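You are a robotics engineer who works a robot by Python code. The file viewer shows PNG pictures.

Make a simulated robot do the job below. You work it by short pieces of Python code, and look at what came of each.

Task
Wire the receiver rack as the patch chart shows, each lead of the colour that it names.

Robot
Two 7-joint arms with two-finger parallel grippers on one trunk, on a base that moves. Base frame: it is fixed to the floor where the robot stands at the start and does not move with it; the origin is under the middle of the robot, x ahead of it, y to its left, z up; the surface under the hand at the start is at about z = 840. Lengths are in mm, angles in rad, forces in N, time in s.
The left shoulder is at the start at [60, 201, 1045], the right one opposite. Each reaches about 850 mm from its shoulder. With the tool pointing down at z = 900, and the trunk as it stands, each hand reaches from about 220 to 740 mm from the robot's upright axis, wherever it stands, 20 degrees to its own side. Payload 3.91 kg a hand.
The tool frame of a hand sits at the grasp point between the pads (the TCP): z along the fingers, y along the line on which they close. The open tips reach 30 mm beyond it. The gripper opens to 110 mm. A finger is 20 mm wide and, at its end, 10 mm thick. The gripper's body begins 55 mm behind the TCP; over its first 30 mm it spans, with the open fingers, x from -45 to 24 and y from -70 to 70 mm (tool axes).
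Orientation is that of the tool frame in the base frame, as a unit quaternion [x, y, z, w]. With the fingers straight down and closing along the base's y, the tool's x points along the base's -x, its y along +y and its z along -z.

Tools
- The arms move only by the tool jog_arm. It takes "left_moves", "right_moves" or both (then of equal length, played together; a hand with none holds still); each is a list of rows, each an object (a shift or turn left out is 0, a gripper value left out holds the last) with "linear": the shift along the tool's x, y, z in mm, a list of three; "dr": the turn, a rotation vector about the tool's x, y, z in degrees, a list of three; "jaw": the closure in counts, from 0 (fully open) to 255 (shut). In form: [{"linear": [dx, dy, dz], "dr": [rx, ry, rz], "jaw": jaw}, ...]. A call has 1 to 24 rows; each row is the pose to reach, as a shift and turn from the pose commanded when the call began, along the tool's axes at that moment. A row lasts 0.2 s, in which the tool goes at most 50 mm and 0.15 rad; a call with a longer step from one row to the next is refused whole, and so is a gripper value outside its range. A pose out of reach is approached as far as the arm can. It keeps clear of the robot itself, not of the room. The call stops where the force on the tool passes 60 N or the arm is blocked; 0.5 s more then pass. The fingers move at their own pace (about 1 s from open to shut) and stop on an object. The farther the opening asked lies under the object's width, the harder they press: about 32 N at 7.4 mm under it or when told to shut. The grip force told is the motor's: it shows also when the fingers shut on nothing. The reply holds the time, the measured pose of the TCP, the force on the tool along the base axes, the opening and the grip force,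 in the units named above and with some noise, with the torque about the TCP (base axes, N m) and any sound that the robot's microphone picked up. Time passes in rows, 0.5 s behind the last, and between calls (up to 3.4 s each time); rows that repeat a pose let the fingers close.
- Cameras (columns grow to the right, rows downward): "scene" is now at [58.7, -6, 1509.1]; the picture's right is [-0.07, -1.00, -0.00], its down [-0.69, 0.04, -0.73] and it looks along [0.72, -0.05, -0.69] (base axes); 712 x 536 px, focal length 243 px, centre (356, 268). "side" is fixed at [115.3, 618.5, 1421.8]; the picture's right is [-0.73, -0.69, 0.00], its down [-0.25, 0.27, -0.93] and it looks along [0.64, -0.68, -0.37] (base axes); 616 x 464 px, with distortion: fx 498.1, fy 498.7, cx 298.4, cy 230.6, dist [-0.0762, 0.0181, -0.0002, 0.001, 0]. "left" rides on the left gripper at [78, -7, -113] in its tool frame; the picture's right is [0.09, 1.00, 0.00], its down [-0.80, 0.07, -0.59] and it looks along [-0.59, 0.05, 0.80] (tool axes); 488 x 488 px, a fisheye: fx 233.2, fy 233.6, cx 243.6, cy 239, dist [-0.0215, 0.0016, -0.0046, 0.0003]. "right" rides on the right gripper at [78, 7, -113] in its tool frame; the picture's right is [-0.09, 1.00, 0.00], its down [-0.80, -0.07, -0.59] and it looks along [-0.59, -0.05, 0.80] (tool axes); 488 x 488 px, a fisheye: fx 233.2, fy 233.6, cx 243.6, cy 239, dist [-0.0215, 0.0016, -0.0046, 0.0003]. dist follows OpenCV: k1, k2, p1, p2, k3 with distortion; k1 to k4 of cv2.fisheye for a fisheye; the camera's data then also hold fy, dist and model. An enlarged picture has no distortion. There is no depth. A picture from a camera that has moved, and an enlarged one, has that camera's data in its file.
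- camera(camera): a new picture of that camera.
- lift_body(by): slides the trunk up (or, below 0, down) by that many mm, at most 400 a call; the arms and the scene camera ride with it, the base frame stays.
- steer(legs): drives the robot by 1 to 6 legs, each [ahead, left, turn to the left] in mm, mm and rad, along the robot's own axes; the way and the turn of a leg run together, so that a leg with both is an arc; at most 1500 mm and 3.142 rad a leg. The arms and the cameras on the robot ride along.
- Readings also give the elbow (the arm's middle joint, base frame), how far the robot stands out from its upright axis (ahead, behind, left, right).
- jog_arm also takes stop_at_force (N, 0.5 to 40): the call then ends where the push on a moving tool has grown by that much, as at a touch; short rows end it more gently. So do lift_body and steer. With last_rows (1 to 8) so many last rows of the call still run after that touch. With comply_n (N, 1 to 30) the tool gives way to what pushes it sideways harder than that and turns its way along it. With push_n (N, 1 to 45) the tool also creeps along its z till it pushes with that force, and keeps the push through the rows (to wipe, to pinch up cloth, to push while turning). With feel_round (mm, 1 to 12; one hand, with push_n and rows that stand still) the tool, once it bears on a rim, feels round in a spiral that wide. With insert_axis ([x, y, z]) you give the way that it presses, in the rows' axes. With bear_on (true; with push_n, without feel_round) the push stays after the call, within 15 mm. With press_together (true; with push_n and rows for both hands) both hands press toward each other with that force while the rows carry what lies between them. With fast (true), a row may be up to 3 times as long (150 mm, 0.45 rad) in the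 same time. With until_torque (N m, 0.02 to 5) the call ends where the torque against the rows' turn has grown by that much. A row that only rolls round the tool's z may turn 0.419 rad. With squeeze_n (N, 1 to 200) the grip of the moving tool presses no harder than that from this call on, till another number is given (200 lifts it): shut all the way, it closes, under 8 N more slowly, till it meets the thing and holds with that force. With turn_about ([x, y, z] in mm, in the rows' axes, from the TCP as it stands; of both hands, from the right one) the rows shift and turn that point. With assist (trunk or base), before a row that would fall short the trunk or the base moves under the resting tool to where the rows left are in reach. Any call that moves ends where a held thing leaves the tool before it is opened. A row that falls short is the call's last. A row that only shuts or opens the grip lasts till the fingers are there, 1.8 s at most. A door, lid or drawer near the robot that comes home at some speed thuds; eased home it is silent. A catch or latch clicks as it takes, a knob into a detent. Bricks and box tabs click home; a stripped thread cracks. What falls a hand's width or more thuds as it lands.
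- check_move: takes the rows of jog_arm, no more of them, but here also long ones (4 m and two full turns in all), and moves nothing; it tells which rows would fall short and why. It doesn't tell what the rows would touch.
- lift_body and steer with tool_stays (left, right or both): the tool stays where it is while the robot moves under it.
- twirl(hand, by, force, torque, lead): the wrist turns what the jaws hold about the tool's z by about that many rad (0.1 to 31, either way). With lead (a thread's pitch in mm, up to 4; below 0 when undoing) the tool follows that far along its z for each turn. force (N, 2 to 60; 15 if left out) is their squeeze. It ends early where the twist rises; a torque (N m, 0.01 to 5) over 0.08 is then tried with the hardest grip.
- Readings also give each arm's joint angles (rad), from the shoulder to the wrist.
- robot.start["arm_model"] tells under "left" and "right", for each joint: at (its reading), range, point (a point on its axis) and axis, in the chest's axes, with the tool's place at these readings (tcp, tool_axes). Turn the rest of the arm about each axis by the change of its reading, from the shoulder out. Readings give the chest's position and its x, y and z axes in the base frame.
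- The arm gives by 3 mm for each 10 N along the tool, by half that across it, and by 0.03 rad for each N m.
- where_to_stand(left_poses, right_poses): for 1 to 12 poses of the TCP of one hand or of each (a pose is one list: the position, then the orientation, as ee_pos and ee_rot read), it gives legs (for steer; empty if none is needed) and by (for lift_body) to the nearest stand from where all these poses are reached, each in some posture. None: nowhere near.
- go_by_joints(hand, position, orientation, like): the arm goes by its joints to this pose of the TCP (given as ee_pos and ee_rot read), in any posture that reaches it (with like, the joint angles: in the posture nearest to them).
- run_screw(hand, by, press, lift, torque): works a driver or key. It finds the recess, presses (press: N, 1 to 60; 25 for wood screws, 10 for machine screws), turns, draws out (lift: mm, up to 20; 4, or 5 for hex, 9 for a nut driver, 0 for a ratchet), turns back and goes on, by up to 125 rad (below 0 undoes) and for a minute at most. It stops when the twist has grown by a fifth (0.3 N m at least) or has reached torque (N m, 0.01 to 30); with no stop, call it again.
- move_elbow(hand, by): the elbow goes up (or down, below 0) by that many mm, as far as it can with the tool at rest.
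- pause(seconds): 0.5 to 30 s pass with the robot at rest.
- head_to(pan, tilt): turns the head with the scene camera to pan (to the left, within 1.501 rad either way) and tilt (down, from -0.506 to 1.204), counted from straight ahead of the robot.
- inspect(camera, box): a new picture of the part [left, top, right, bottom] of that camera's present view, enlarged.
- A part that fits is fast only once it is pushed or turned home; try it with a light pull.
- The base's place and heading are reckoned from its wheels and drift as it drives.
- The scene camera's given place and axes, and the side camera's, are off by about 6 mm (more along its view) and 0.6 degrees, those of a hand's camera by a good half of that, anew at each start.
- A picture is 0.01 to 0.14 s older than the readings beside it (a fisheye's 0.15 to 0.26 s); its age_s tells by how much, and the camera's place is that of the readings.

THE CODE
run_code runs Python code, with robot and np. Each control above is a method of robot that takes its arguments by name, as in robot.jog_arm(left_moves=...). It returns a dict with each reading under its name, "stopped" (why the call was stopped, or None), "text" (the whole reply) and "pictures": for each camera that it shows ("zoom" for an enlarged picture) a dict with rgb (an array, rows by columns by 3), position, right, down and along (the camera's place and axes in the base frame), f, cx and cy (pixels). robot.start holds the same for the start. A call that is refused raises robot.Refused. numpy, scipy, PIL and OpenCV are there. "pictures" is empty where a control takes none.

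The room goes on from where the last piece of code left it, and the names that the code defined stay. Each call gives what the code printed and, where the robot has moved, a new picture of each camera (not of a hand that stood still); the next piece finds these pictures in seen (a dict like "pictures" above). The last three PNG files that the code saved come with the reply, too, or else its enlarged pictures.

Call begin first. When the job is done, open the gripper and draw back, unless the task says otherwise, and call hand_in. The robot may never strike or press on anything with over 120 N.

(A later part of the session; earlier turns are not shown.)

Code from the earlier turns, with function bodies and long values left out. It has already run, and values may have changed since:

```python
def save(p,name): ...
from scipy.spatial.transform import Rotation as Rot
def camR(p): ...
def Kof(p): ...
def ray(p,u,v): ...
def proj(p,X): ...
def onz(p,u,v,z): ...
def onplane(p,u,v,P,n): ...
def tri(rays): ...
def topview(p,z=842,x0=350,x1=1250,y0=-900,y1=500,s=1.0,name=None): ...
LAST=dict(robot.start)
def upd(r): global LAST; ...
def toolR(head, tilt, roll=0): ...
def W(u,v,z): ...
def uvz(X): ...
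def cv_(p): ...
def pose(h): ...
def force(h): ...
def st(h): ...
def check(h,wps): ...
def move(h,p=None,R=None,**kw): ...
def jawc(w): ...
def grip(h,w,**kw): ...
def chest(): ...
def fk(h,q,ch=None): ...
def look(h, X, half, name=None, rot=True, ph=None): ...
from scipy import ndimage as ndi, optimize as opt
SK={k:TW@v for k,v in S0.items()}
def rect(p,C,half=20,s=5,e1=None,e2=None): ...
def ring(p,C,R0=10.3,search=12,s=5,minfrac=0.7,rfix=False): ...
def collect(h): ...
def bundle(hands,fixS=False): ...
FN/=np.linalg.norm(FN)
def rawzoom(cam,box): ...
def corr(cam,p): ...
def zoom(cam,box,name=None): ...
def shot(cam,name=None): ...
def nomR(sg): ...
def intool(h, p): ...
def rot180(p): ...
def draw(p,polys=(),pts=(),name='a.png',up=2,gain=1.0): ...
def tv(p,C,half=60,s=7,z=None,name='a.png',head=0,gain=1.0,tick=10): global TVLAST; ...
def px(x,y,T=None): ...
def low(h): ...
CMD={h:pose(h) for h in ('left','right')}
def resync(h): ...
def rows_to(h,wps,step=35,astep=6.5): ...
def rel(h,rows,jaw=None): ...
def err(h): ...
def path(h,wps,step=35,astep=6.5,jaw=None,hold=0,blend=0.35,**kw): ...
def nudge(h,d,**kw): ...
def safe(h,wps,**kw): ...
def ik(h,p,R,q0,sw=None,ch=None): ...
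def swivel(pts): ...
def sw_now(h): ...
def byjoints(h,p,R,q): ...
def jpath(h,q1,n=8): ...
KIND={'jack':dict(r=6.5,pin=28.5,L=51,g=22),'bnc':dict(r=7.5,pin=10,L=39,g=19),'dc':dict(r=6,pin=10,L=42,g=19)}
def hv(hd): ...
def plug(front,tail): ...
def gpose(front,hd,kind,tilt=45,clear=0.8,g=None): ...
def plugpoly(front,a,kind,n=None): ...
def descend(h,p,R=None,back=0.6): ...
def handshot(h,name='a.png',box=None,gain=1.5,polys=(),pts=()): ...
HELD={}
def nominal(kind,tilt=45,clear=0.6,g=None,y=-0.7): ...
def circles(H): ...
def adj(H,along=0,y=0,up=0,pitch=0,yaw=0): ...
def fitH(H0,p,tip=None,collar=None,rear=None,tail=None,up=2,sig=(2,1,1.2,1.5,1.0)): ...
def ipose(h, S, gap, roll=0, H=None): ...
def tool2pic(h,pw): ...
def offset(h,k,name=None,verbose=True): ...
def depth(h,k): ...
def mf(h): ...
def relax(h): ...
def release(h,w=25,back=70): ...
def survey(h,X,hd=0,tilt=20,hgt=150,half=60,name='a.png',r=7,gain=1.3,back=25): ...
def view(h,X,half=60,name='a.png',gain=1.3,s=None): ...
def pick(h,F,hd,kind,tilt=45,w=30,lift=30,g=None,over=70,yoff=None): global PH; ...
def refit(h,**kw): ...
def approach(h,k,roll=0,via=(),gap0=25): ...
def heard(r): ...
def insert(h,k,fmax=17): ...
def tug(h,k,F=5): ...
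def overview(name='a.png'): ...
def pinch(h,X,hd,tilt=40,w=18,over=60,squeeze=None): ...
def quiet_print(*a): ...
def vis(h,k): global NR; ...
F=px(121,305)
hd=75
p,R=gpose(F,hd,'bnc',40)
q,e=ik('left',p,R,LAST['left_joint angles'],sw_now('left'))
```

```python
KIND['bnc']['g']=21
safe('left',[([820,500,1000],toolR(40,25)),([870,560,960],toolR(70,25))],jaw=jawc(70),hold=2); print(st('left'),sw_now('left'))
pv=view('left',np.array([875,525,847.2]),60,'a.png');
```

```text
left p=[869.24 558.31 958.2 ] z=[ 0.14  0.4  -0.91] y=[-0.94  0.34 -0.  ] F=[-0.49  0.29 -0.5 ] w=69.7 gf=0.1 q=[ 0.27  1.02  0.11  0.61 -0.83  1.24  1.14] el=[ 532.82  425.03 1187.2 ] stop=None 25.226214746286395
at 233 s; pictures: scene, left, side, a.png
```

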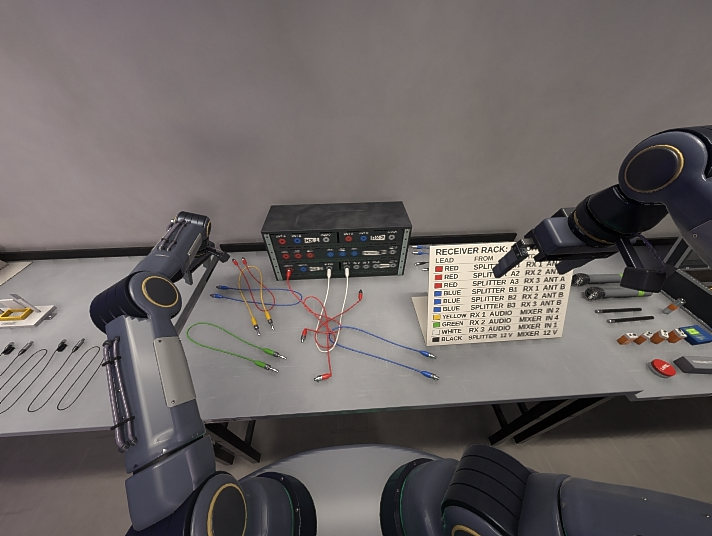

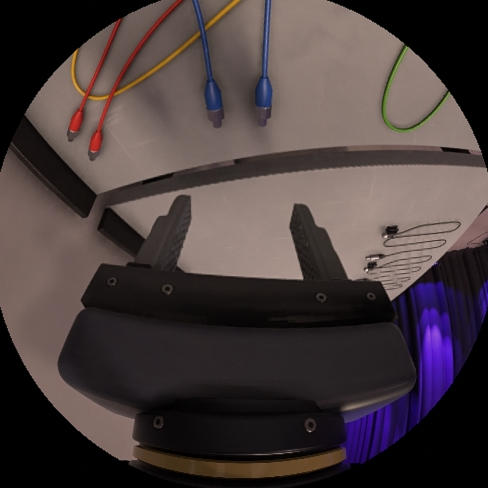

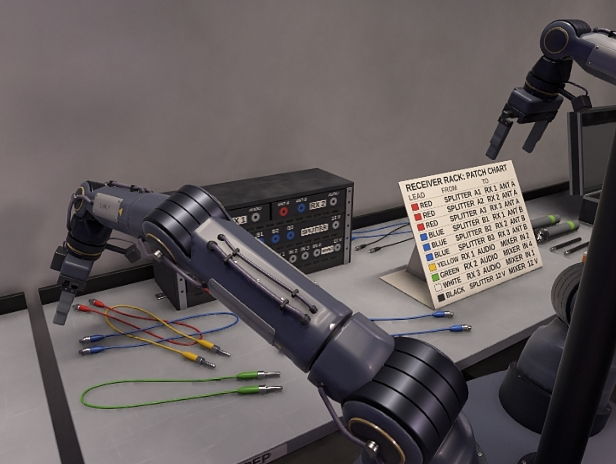

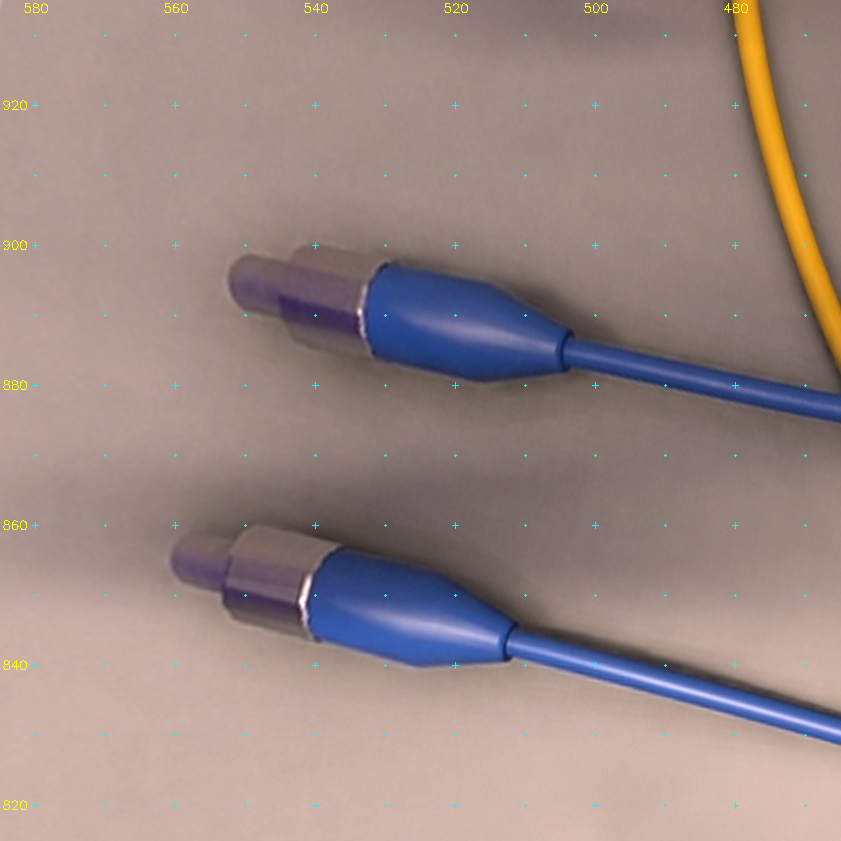

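```python
pick('left',px(296,293),78,'bnc',tilt=40,w=28,over=60)
```

```text
STOPPED stopped in row 10 (left hand): the force on the tool changed by as much as was asked; the commanded pose now lies on the row's line, as far along as the tool go
touch 840.2
width 12.7
left p=[886.92 510.68 901.3 ] z=[ 0.13  0.63 -0.76] y=[-0.98  0.21  0.  ] F=[-0.44  0.1   0.  ] w=12.7 gf=31.5 q=[ 0.11  1.16 -0.08  0.73 -1.05  1.15  1.62] el=[ 564.3   370.02 1166.1 ] stop=None 16
at 241 s; pictures: scene, left, side, a.png, b.png
```

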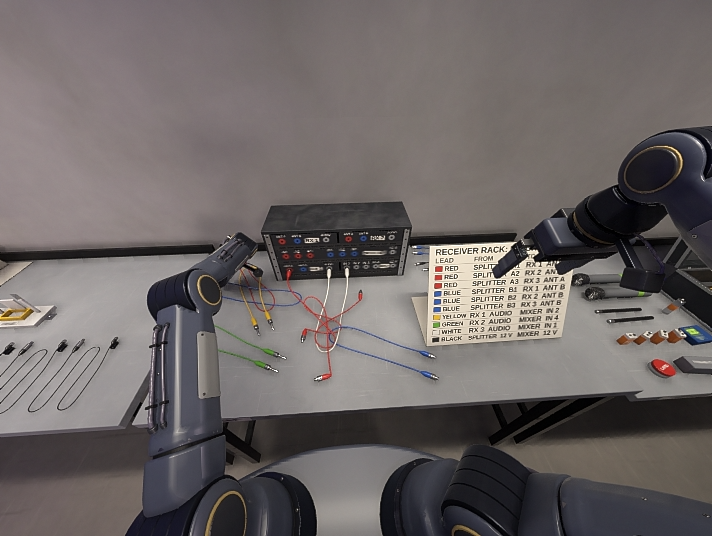

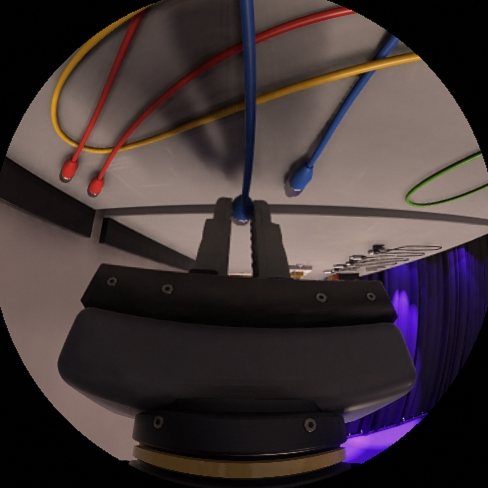

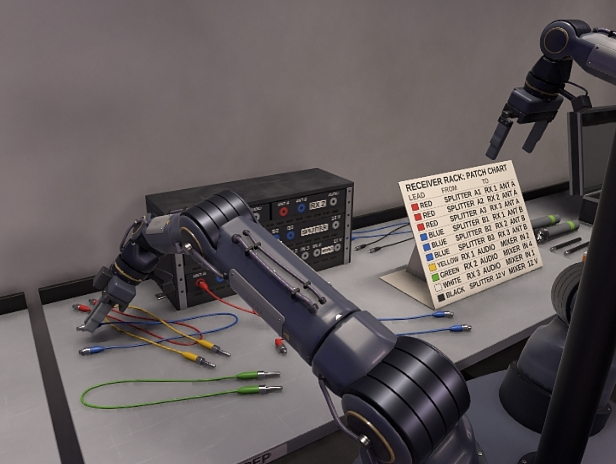

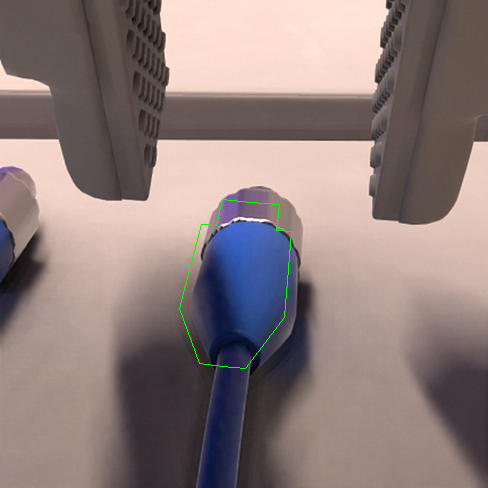

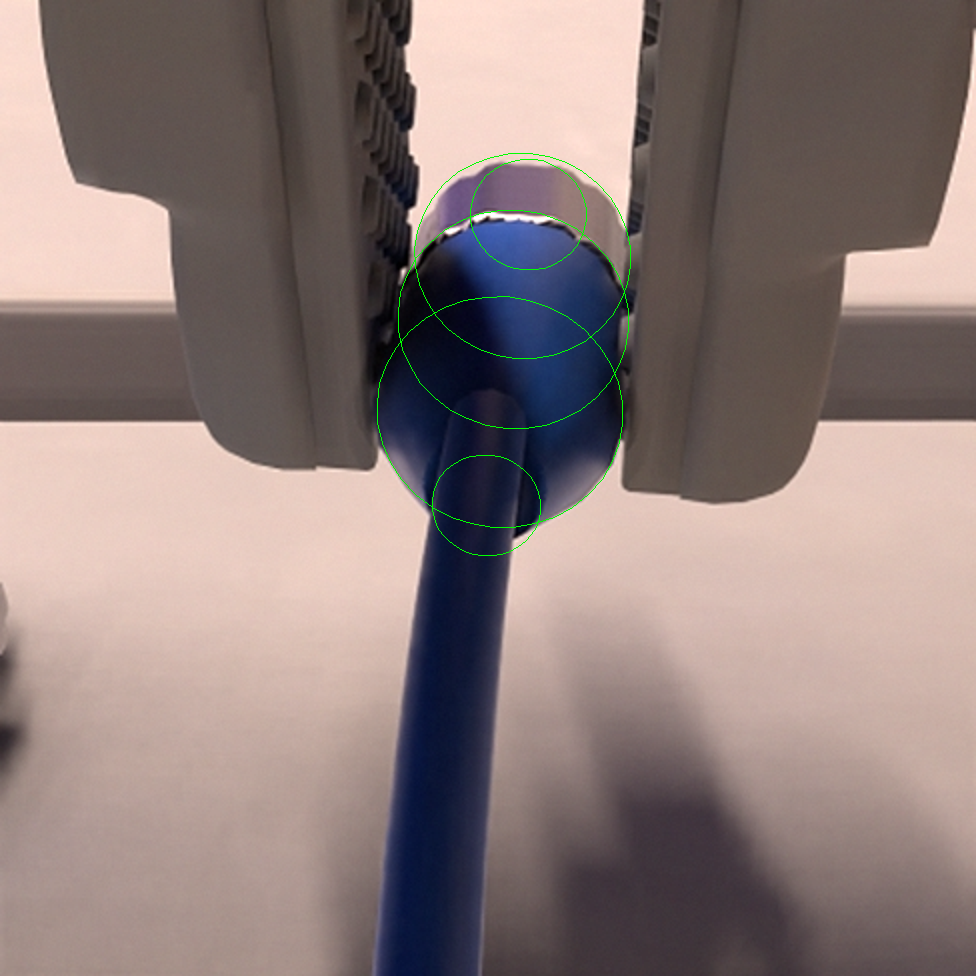

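```python
r=safe('left',[([850,510,930],toolR(65,40)),([770,440,950],toolR(35,40)),([760,330,965],toolR(5,40)),([790,225,950],toolR(0,40))],step=12,astep=3,stop_at_force=5); print(st('left'),sw_now('left'))
PH=handshot('left','a.png',polys=circles(HELD['left']))
```

```text
left p=[790.37 224.82 952.6 ] z=[ 0.64 -0.   -0.77] y=[ 0.  1. -0.] F=[ 0.   0.  -1.1] w=12.7 gf=32.3 q=[-0.15  0.65  0.07  1.77 -1.49  0.43  1.39] el=[ 456.57  356.49 1310.7 ] stop=None 22.339178161044188
at 257 s; pictures: scene, left, side, a.png
```

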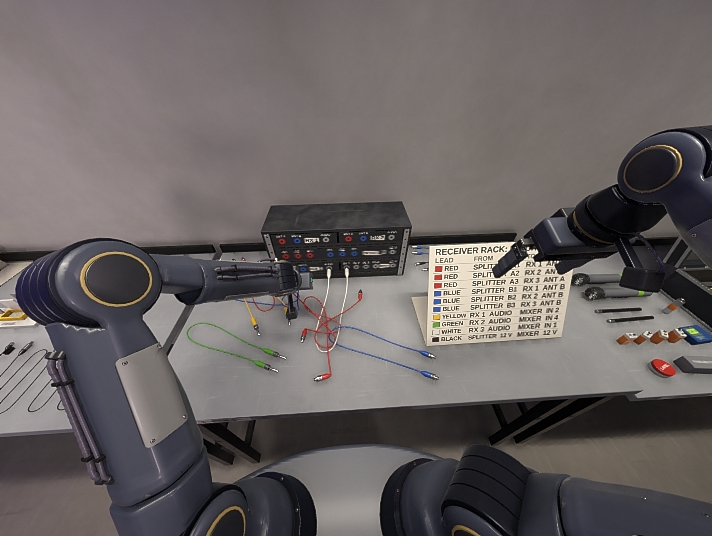

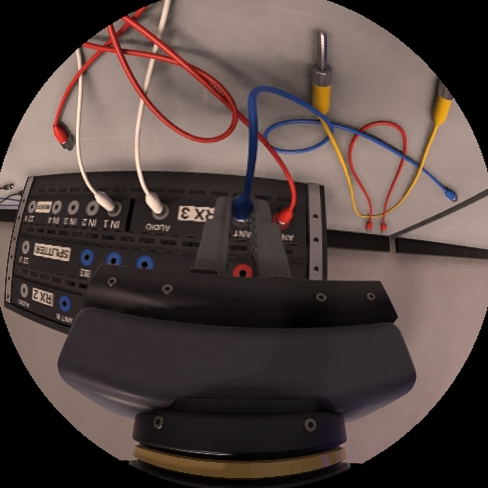

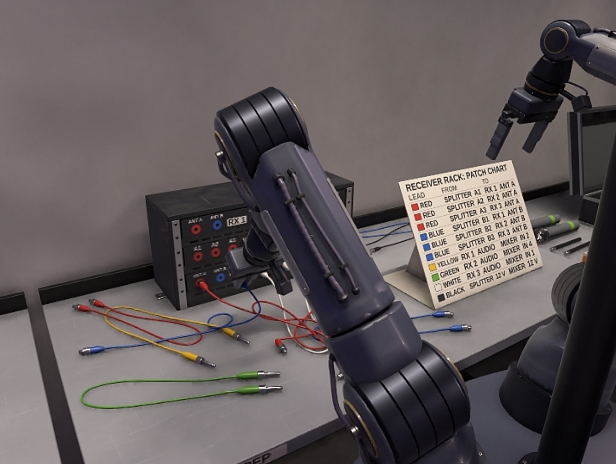

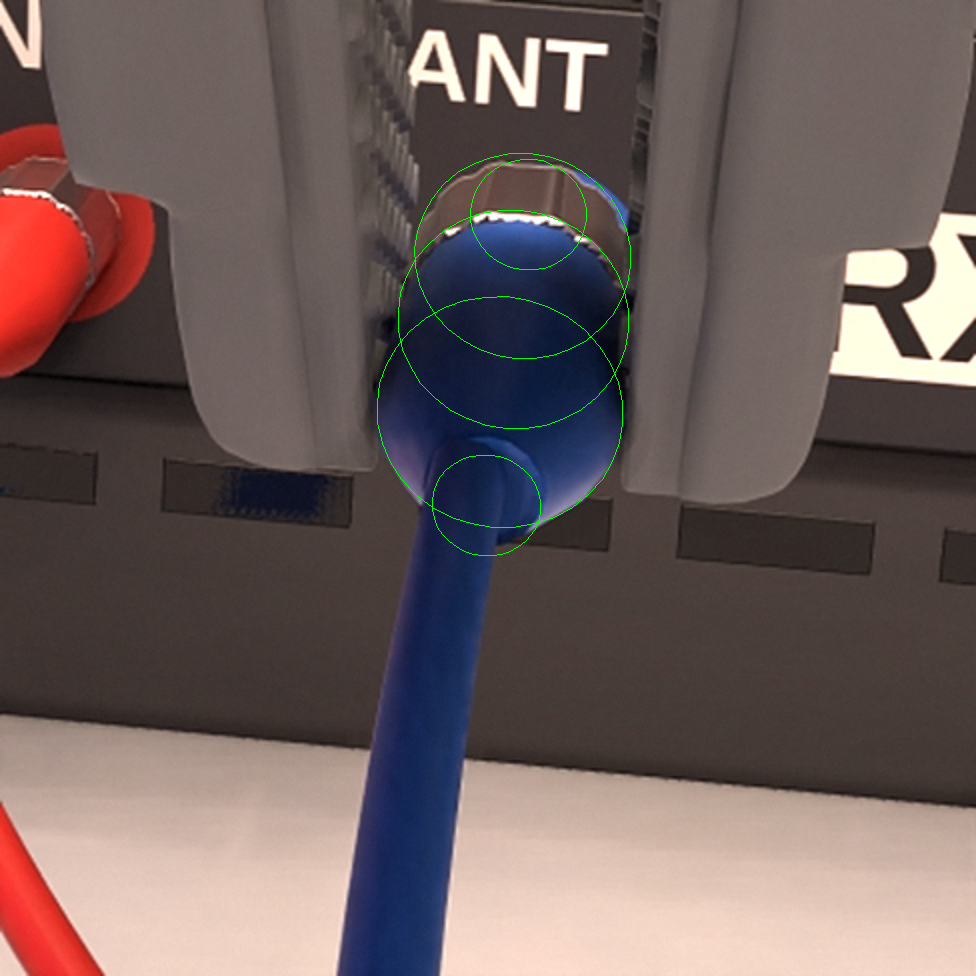

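```python
def refit(h,**kw):
    kw.setdefault('sig',(1.2,1,1.2,3,1.5)); HELD[h]=fitH(HELD[h],PH,**kw)
refit('left',collar=(520,162),rear=(510,213),tail=(483,490))
if approach('left','3B'): insert('left','3B')
```

```text
adj along,y,up,pitch,yaw [ 0.13  0.18  0.07 -2.16 -0.14] res [-0.09  0.11  0.13 -0.25 -0.01  0.14]
3B gap 25.6 lat [0.9  0.88] frac 0.43 nb 2 [0.74 0.75] axis err deg [-0.17  0.19]
3B gap 11.5 lat [-0.43  0.55] frac 0.38 nb 2 [-0.46  0.45] axis err deg [-0.16  0.14]
3B gap 5.2 lat [ 0.89 -1.18] frac None nb 2 [ 0.89 -1.18] axis err deg [-0.16  0.13]
3B gap 5.1 lat [-0.86  0.  ] frac 0.33 nb 2 [-1.   -0.15] axis err deg [-0.21  0.12]
left p=[864.17 228.54 918.1 ] z=[ 0.67 -0.02 -0.74] y=[ 0.02  1.   -0.  ] F=[ 1.46  0.36 -0.8 ] w=12.7 gf=32.2 q=[-0.1   0.85  0.06  1.51 -1.49  0.36  1.31] el=[ 508.47  345.55 1265.4 ] stop=None 22
entry 3.85 [-2.22  0.76 -0.67]
6.19 [-4.01  0.42 -0.36]
8.08 [-9.41  1.44  2.11]
8.35 [-9.95  1.29  0.79]
9.12 [-12.     1.63   1.11]
>> heard: snap
10.91 [-9.17  0.83  0.3 ]
12.89 [-9.76 -0.67 -1.66]
13.03 [-14.58   1.16   0.79]
13.03 [-17.09   1.4    0.8 ]
at 275 s; pictures: scene, left, side, a.png
```

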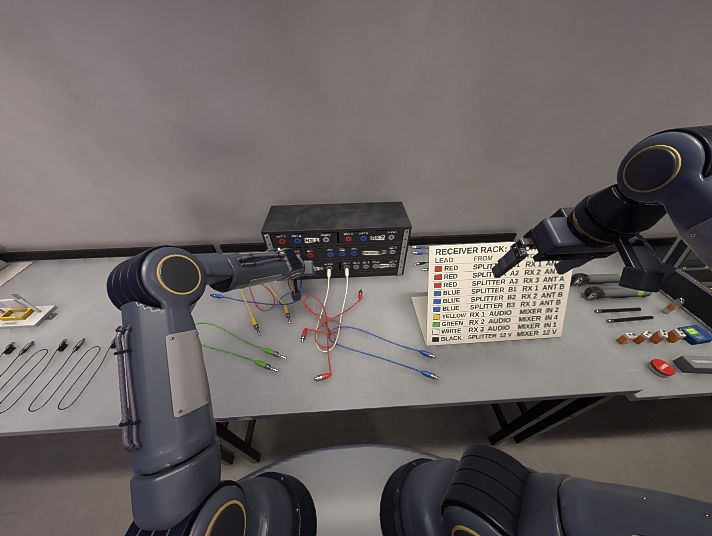

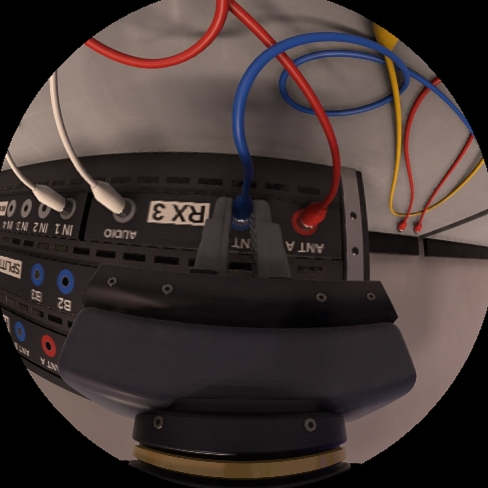

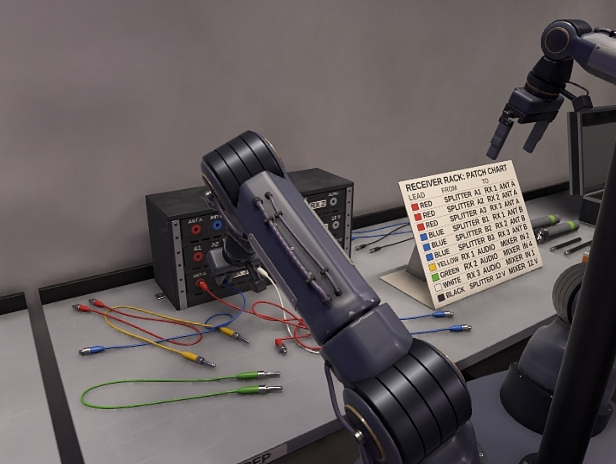

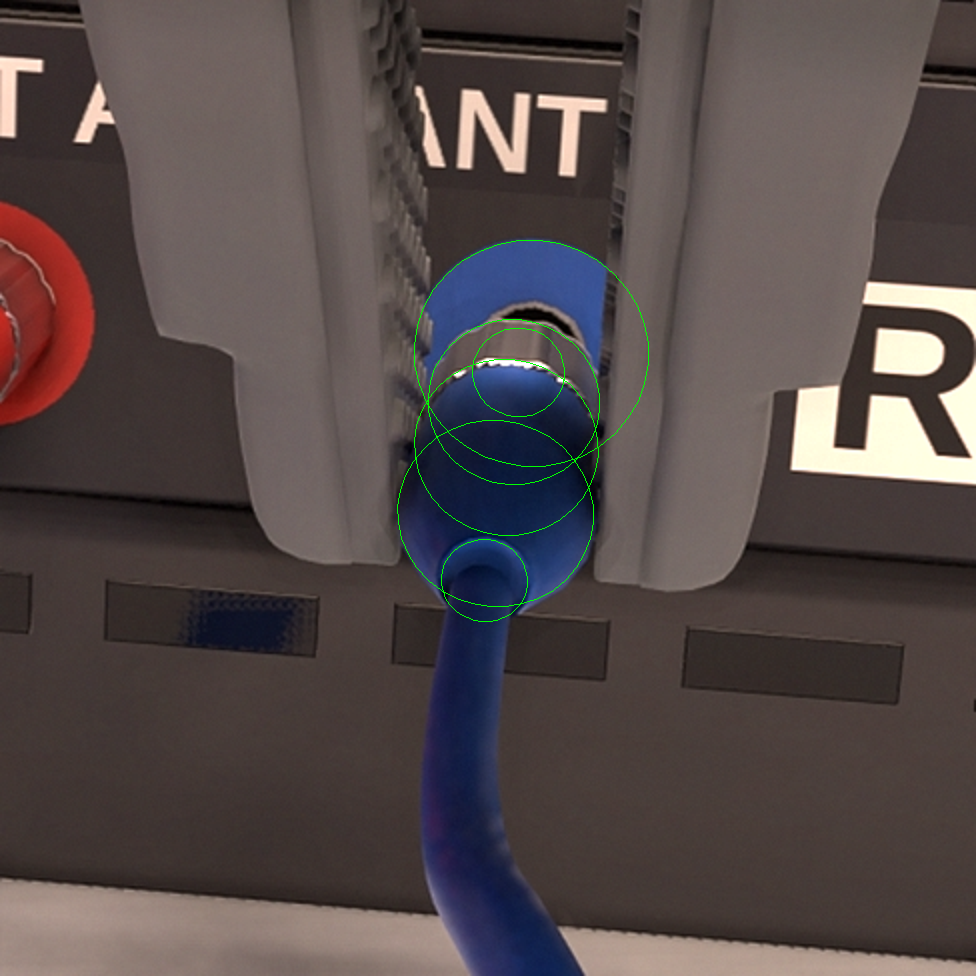

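```python
tug('left','3B'); release('left')
safe('left',[([780,180,1010],toolR(0,35)),([810,30,990],toolR(0,30))],jaw=jawc(70),hold=2); print(st('left'),sw_now('left'))
view('left',np.array([810,25,847.2]),60,'a.png');
safe('left',[([730,130,1080],toolR(0,10))],hold=2); print(st('left'),sw_now('left'))
view('left',np.array([700,130,845.]),210,'b.png');
```

```text
tug 13.14 -> 13.1 [ 5.66 -1.83 -3.19]
left p=[805.17  28.35 989.8 ] z=[ 0.5  -0.   -0.87] y=[ 0.01  1.   -0.  ] F=[-0.46  1.02 -0.7 ] w=69.5 gf=0.1 q=[-0.4   0.96  0.3   1.23 -1.05  0.94  1.09] el=[ 511.21  257.49 1267.8 ] stop=None 31.446544654801844
left p=[ 728.4   130.48 1077.2 ] z=[ 0.18 -0.   -0.98] y=[0.01 1.   0.  ] F=[0.46 0.22 0.  ] w=69.5 gf=0.1 q=[-0.2   0.68  0.48  1.3  -0.7   1.34  0.76] el=[ 462.94  342.93 1311.7 ] stop=None 37.46169956322494
at 291 s; pictures: scene, left, side, a.png, b.png
```

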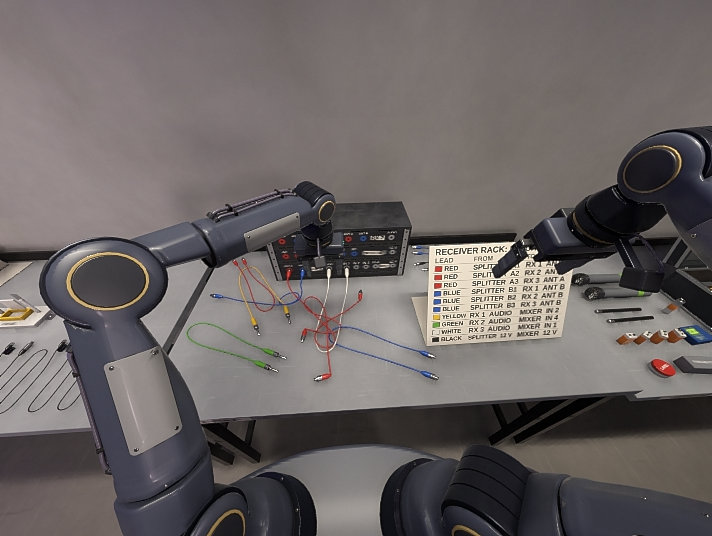

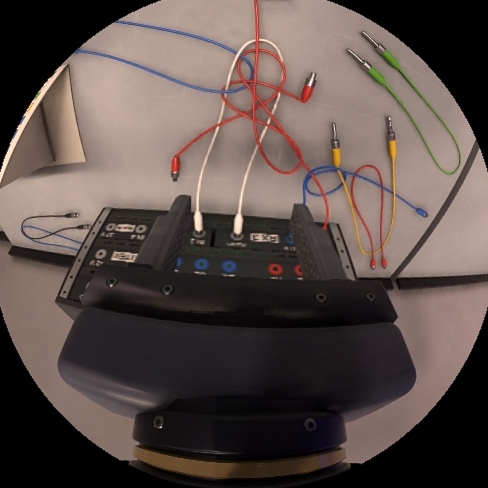

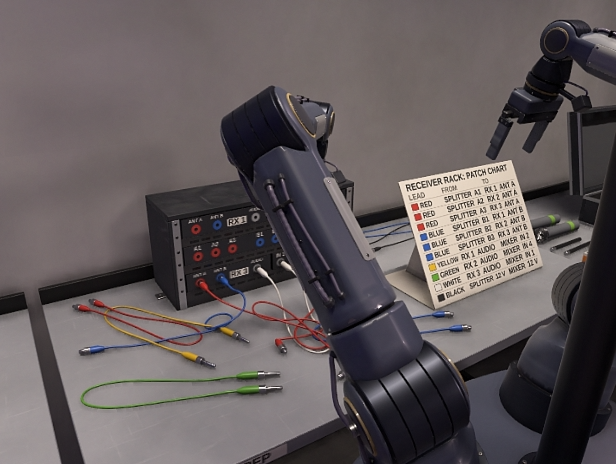

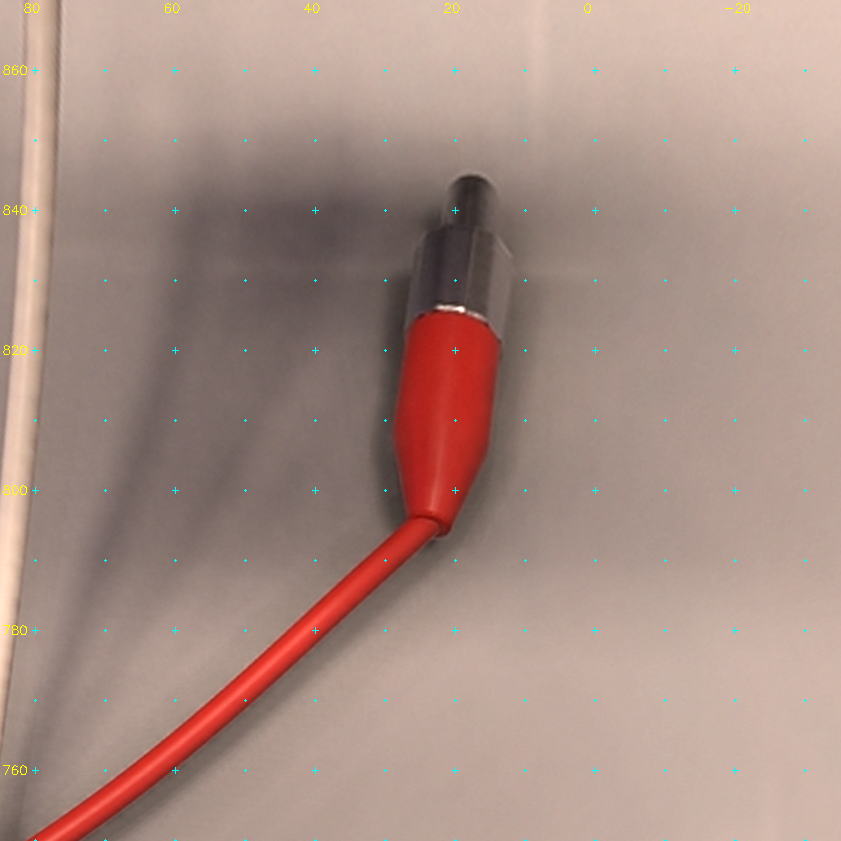

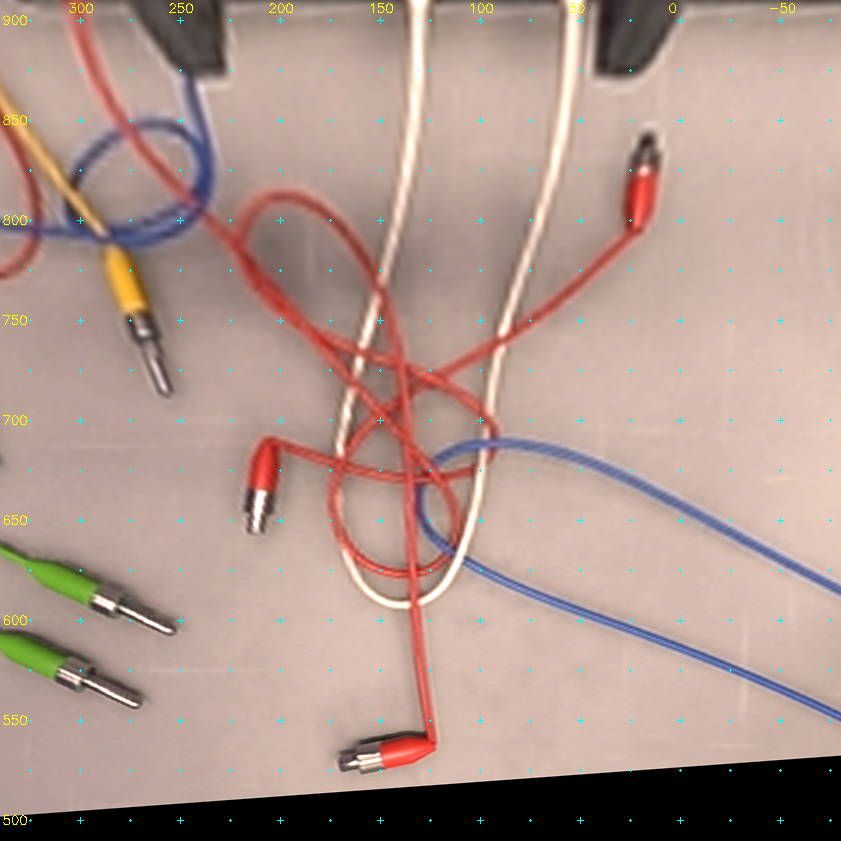

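```python
T=(np.array([810,25,847.2]),60,7)
pick('left',px(464,253,T),-6.8,'bnc',w=28,over=90)
r=safe('left',[([775,30,950],toolR(0,45)),([775,130,985],toolR(0,45)),([810,191,985],toolR(0,45))],step=12,astep=3,stop_at_force=5); print(st('left'),sw_now('left'))
PH=handshot('left','b.png',polys=circles(HELD['left']))
```

```text
STOPPED stopped in row 10 (left hand): the force on the tool changed by as much as was asked; the commanded pose now lies on the row's line, as far along as the tool go
touch 839.5
width 13.0
left p=[798.11  22.35 898.5 ] z=[ 0.7  -0.09 -0.71] y=[ 0.12  0.99 -0.  ] F=[ 0.58 -1.09  0.8 ] w=13.0 gf=32.2 q=[-0.5   1.04  0.05  1.53 -1.71  0.56  1.79] el=[ 510.53  220.21 1256.2 ] stop=None 20
left p=[810.67 191.86 987.  ] z=[ 0.71  0.01 -0.71] y=[-0.  1.  0.] F=[-0.32 -0.39 -0.7 ] w=13.0 gf=31.6 q=[-0.28  0.66  0.02  1.7  -1.49  0.47  1.45] el=[ 451.35  329.11 1320.9 ] stop=None 20.227552284745077
at 309 s; pictures: scene, left, side, a.png, b.png
```

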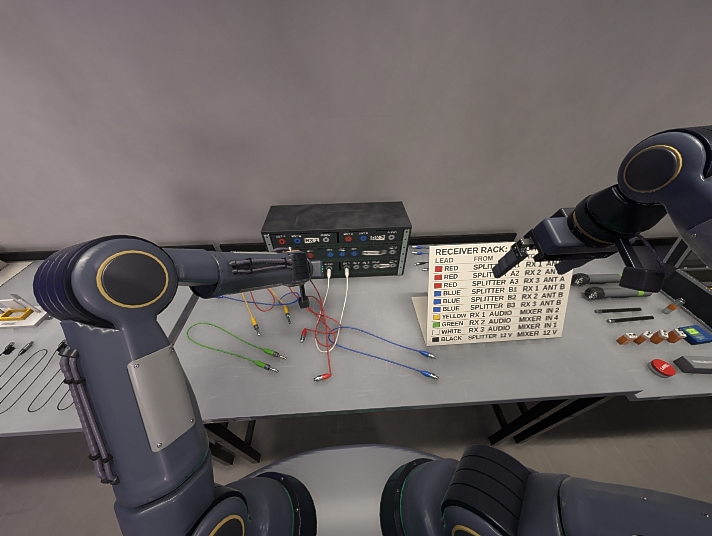

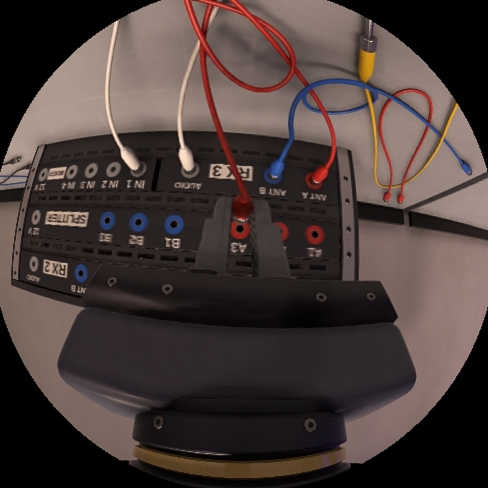

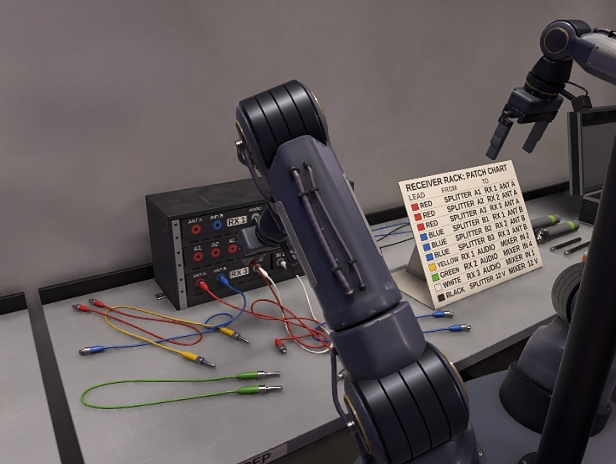

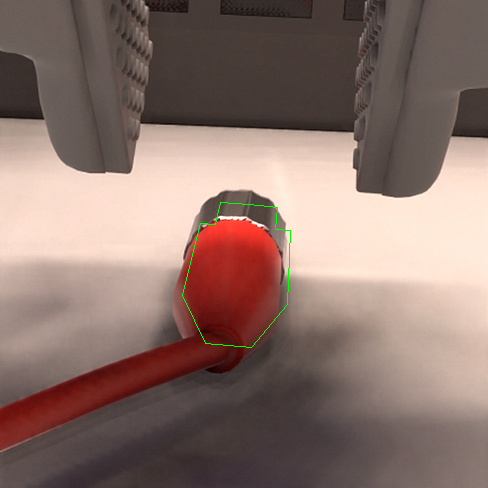

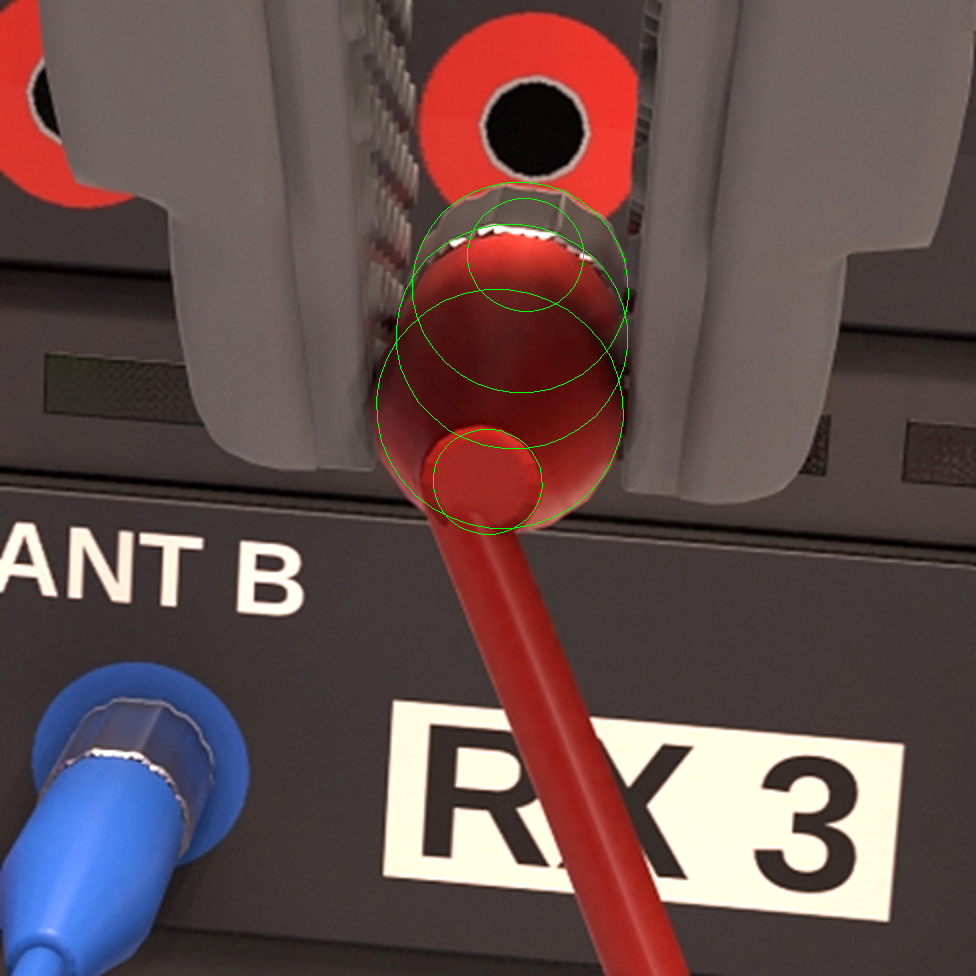

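```python
refit('left',collar=(519,185),rear=(510,227),tail=(482,482))
if approach('left','A3') and insert('left','A3'): tug('left','A3')
```

```text
adj along,y,up,pitch,yaw [-0.    0.17 -0.12 -0.28 -0.33] res [ 0.04  0.12 -0.08 -0.19  0.07  0.05]
A3 gap 26.3 lat [1.88 0.07] frac 0.38 nb 7 [ 1.77 -0.19] axis err deg [ 0.1  -0.13]
A3 gap 11.4 lat [-1.1   1.67] frac 0.4 nb 6 [-1.2   1.31] axis err deg [ 0.13 -0.19]
A3 gap 5.2 lat [-0.   -0.33] frac 0.29 nb 6 [-0.04 -0.56] axis err deg [ 0.1  -0.16]
left p=[860.66 193.13 985.8 ] z=[ 0.71 -0.01 -0.7 ] y=[0.01 1.   0.  ] F=[-0.05  0.19  0.  ] w=13.0 gf=32.1 q=[-0.21  0.77  0.07  1.5  -1.36  0.47  1.23] el=[ 487.37  329.76 1295.2 ] stop=None 22
STOPPED stopped in row 11 (left hand): the force on the tool changed by as much as was asked; the commanded pose now lies on the row's line, as far along as the tool go
entry 4.02 [-1.36  0.09 -0.85]
4.02 [-10.38   1.59   0.67]
4.12 [-14.2    0.55   0.68]
8.27 [-7.35  1.03 -1.63]
9.0 [-9.79  1.38 -0.91]
9.63 [-11.83  -0.03  -1.49]
>> heard: snap
12.45 [-9.41  1.16 -0.68]
13.44 [-11.18  -0.13  -0.61]
13.87 [-15.1    0.13  -0.43]
SHORT by [-8.09  0.21 -1.07] [0.   0.01 0.  ]
13.88 [-17.59   0.5   -0.7 ]
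SHORT by [ 8.24  0.01 -0.5 ] [ 0.   -0.01  0.  ]
tug 13.87 -> 13.89 [ 4.75  0.29 -4.42]
at 333 s; pictures: scene, left, side, a.png
```

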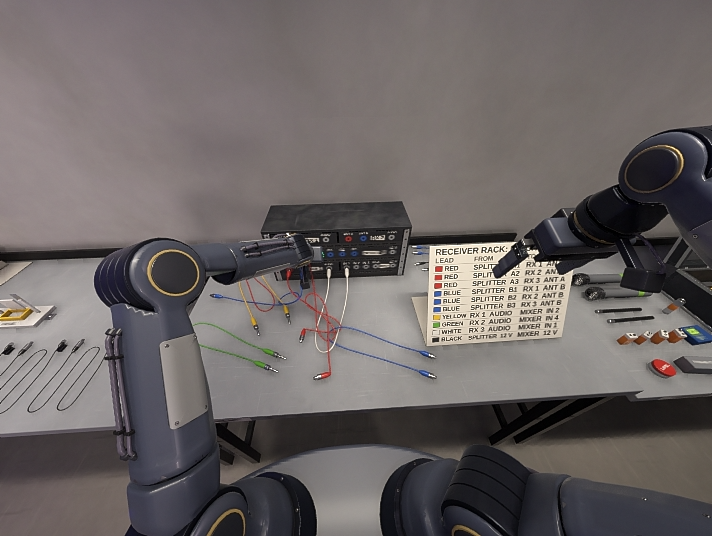

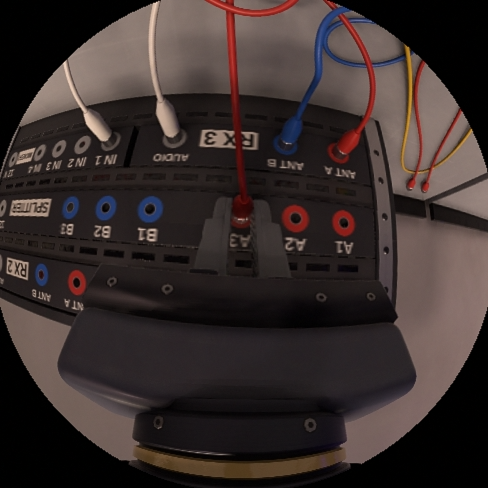

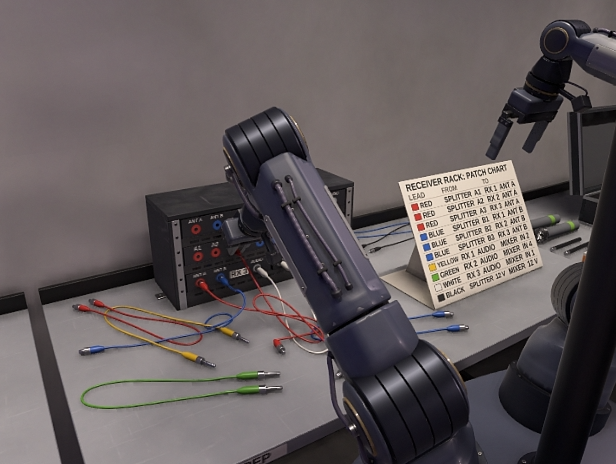

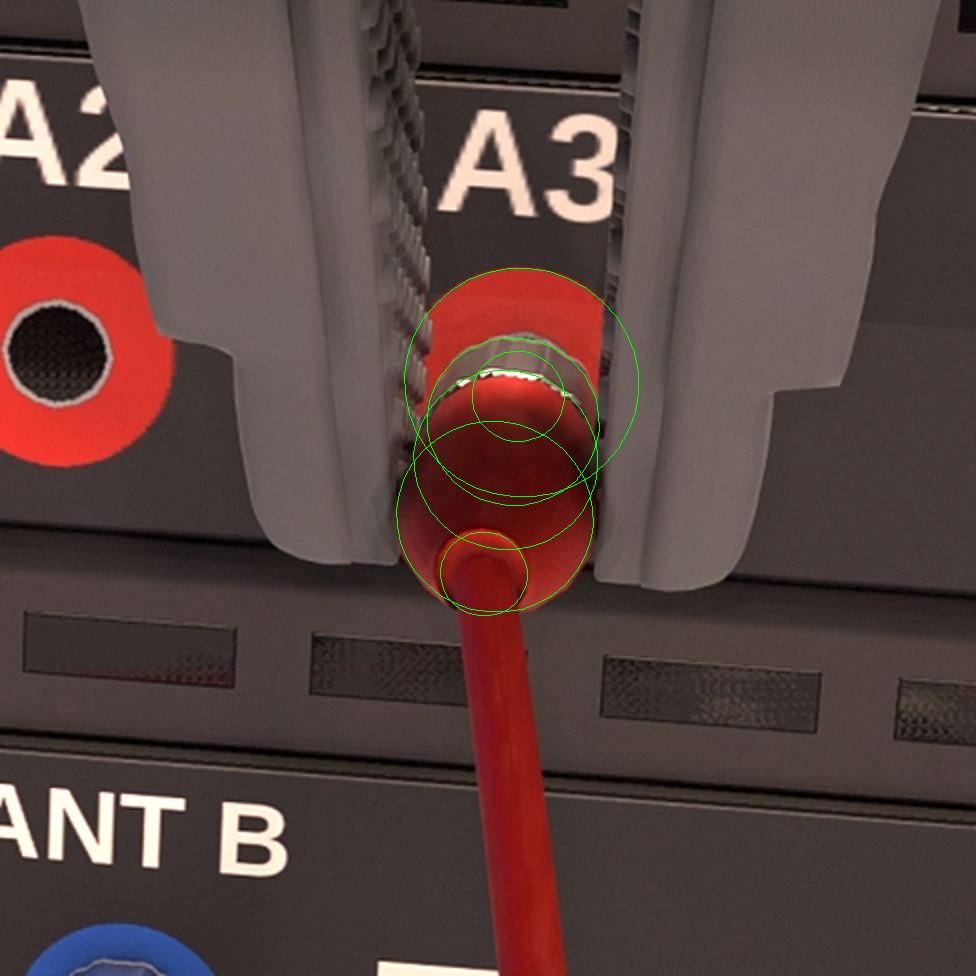

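```python
def path(h,wps,step=35,astep=6.5,jaw=None,hold=0,blend=0.35,tol=8,**kw):
    rows=rows_to(h,wps,step,astep); rows+= [rows[-1]]*hold
    while rows:
        ch,rows=rows[:24],rows[24:]
        r=upd(robot.jog_arm(**{h+'_moves':rel(h,ch,jaw)},**kw)); CMD[h]=ch[-1]
        for l in heard(r): print('>>',l)
        e,a=err(h)
        if r['stopped']: print('STOPPED',r['stopped'][:75]); resync(h); break
        if np.linalg.norm(e)>tol or np.linalg.norm(a)>0.05: print('SHORT by',e,a); resync(h); r['stopped']='short'; break
        CMD[h]=(CMD[h][0]+blend*e,Rot.from_rotvec(blend*a).as_matrix()@CMD[h][1])
    return r
def nudge(h,d,**kw):
    kw.setdefault('blend',0); kw.setdefault('tol',15); return move(h,CMD[h][0]+np.array(d,float),**kw)
def approach(h,k,roll=0,via=(),gap0=25):
    p,R=ipose(h,SK[k],gap0,roll)
    r=safe(h,list(via)+[(p-FN*15,R),(p,R)],step=10,astep=3,hold=2)
    if r is None or r['stopped']: return False
    g,l=offset(h,k); nudge(h,l+FN*(g-10),step=5,hold=2)
    g,l=offset(h,k); nudge(h,0.7*l+FN*(g-2.5),step=3,hold=2)
    for i in range(3):
        g,l=offset(h,k,'a.png')
        if np.linalg.norm(l)<0.45: break
        nudge(h,0.6*l,hold=2)
    print(st(h),round(sw_now(h))); return True
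def insert(h,k,fmax=17):
    K=KIND[HELD[h]['kind']]
    for t in range(4):
        d0=vis(h,k)
        r=nudge(h,FN*(7-d0),step=0.8,stop_at_force=5); d=vis(h,k); f=mf(h); print('entry',d,f)
        if not(r['stopped'] and d<5.0): break
        nudge(h,-FN*5,hold=1); g,l=offset(h,k); nudge(h,0.7*l+[[0,0,-0.5],[0,0.5,0.3],[0,-0.8,0],[0,0,0]][t],hold=1)
    else: print('NOT IN'); return False
    if K['pin']>20:
        nudge(h,FN*(17-d),step=1.5,stop_at_force=6); d=vis(h,k); f=mf(h); print('mid',d,f)
    out=[]
    for i in range(16):
        lat=f-FN*(f@FN); lat=np.clip(lat*0.12,-0.5,0.5)
        nudge(h,FN*(3 if -f@FN<8 else 1.8)+lat,step=1.0); d=vis(h,k); f=mf(h); print(d,f)
        if -f@FN>fmax: break
    return True
release('left')
safe('left',[([740,210,1030],toolR(0,25)),([730,215,990],toolR(0,5))],jaw=jawc(70),hold=2); print(st('left'),sw_now('left'))
view('left',np.array([675,205,847.2]),60,'a.png'); view('left',np.array([680,200,845.]),150,'b.png');
```

```text
left p=[728.84 217.79 991.2 ] z=[ 0.08 -0.01 -1.  ] y=[-0.    1.   -0.01] F=[-0.27  0.65 -0.9 ] w=70.0 gf=0.0 q=[-0.03  0.66  0.35  1.46 -0.62  1.16  0.59] el=[ 464.71  378.73 1299.6 ] stop=None 32.94313085349632
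at 342 s; pictures: scene, left, side, a.png, b.png
```

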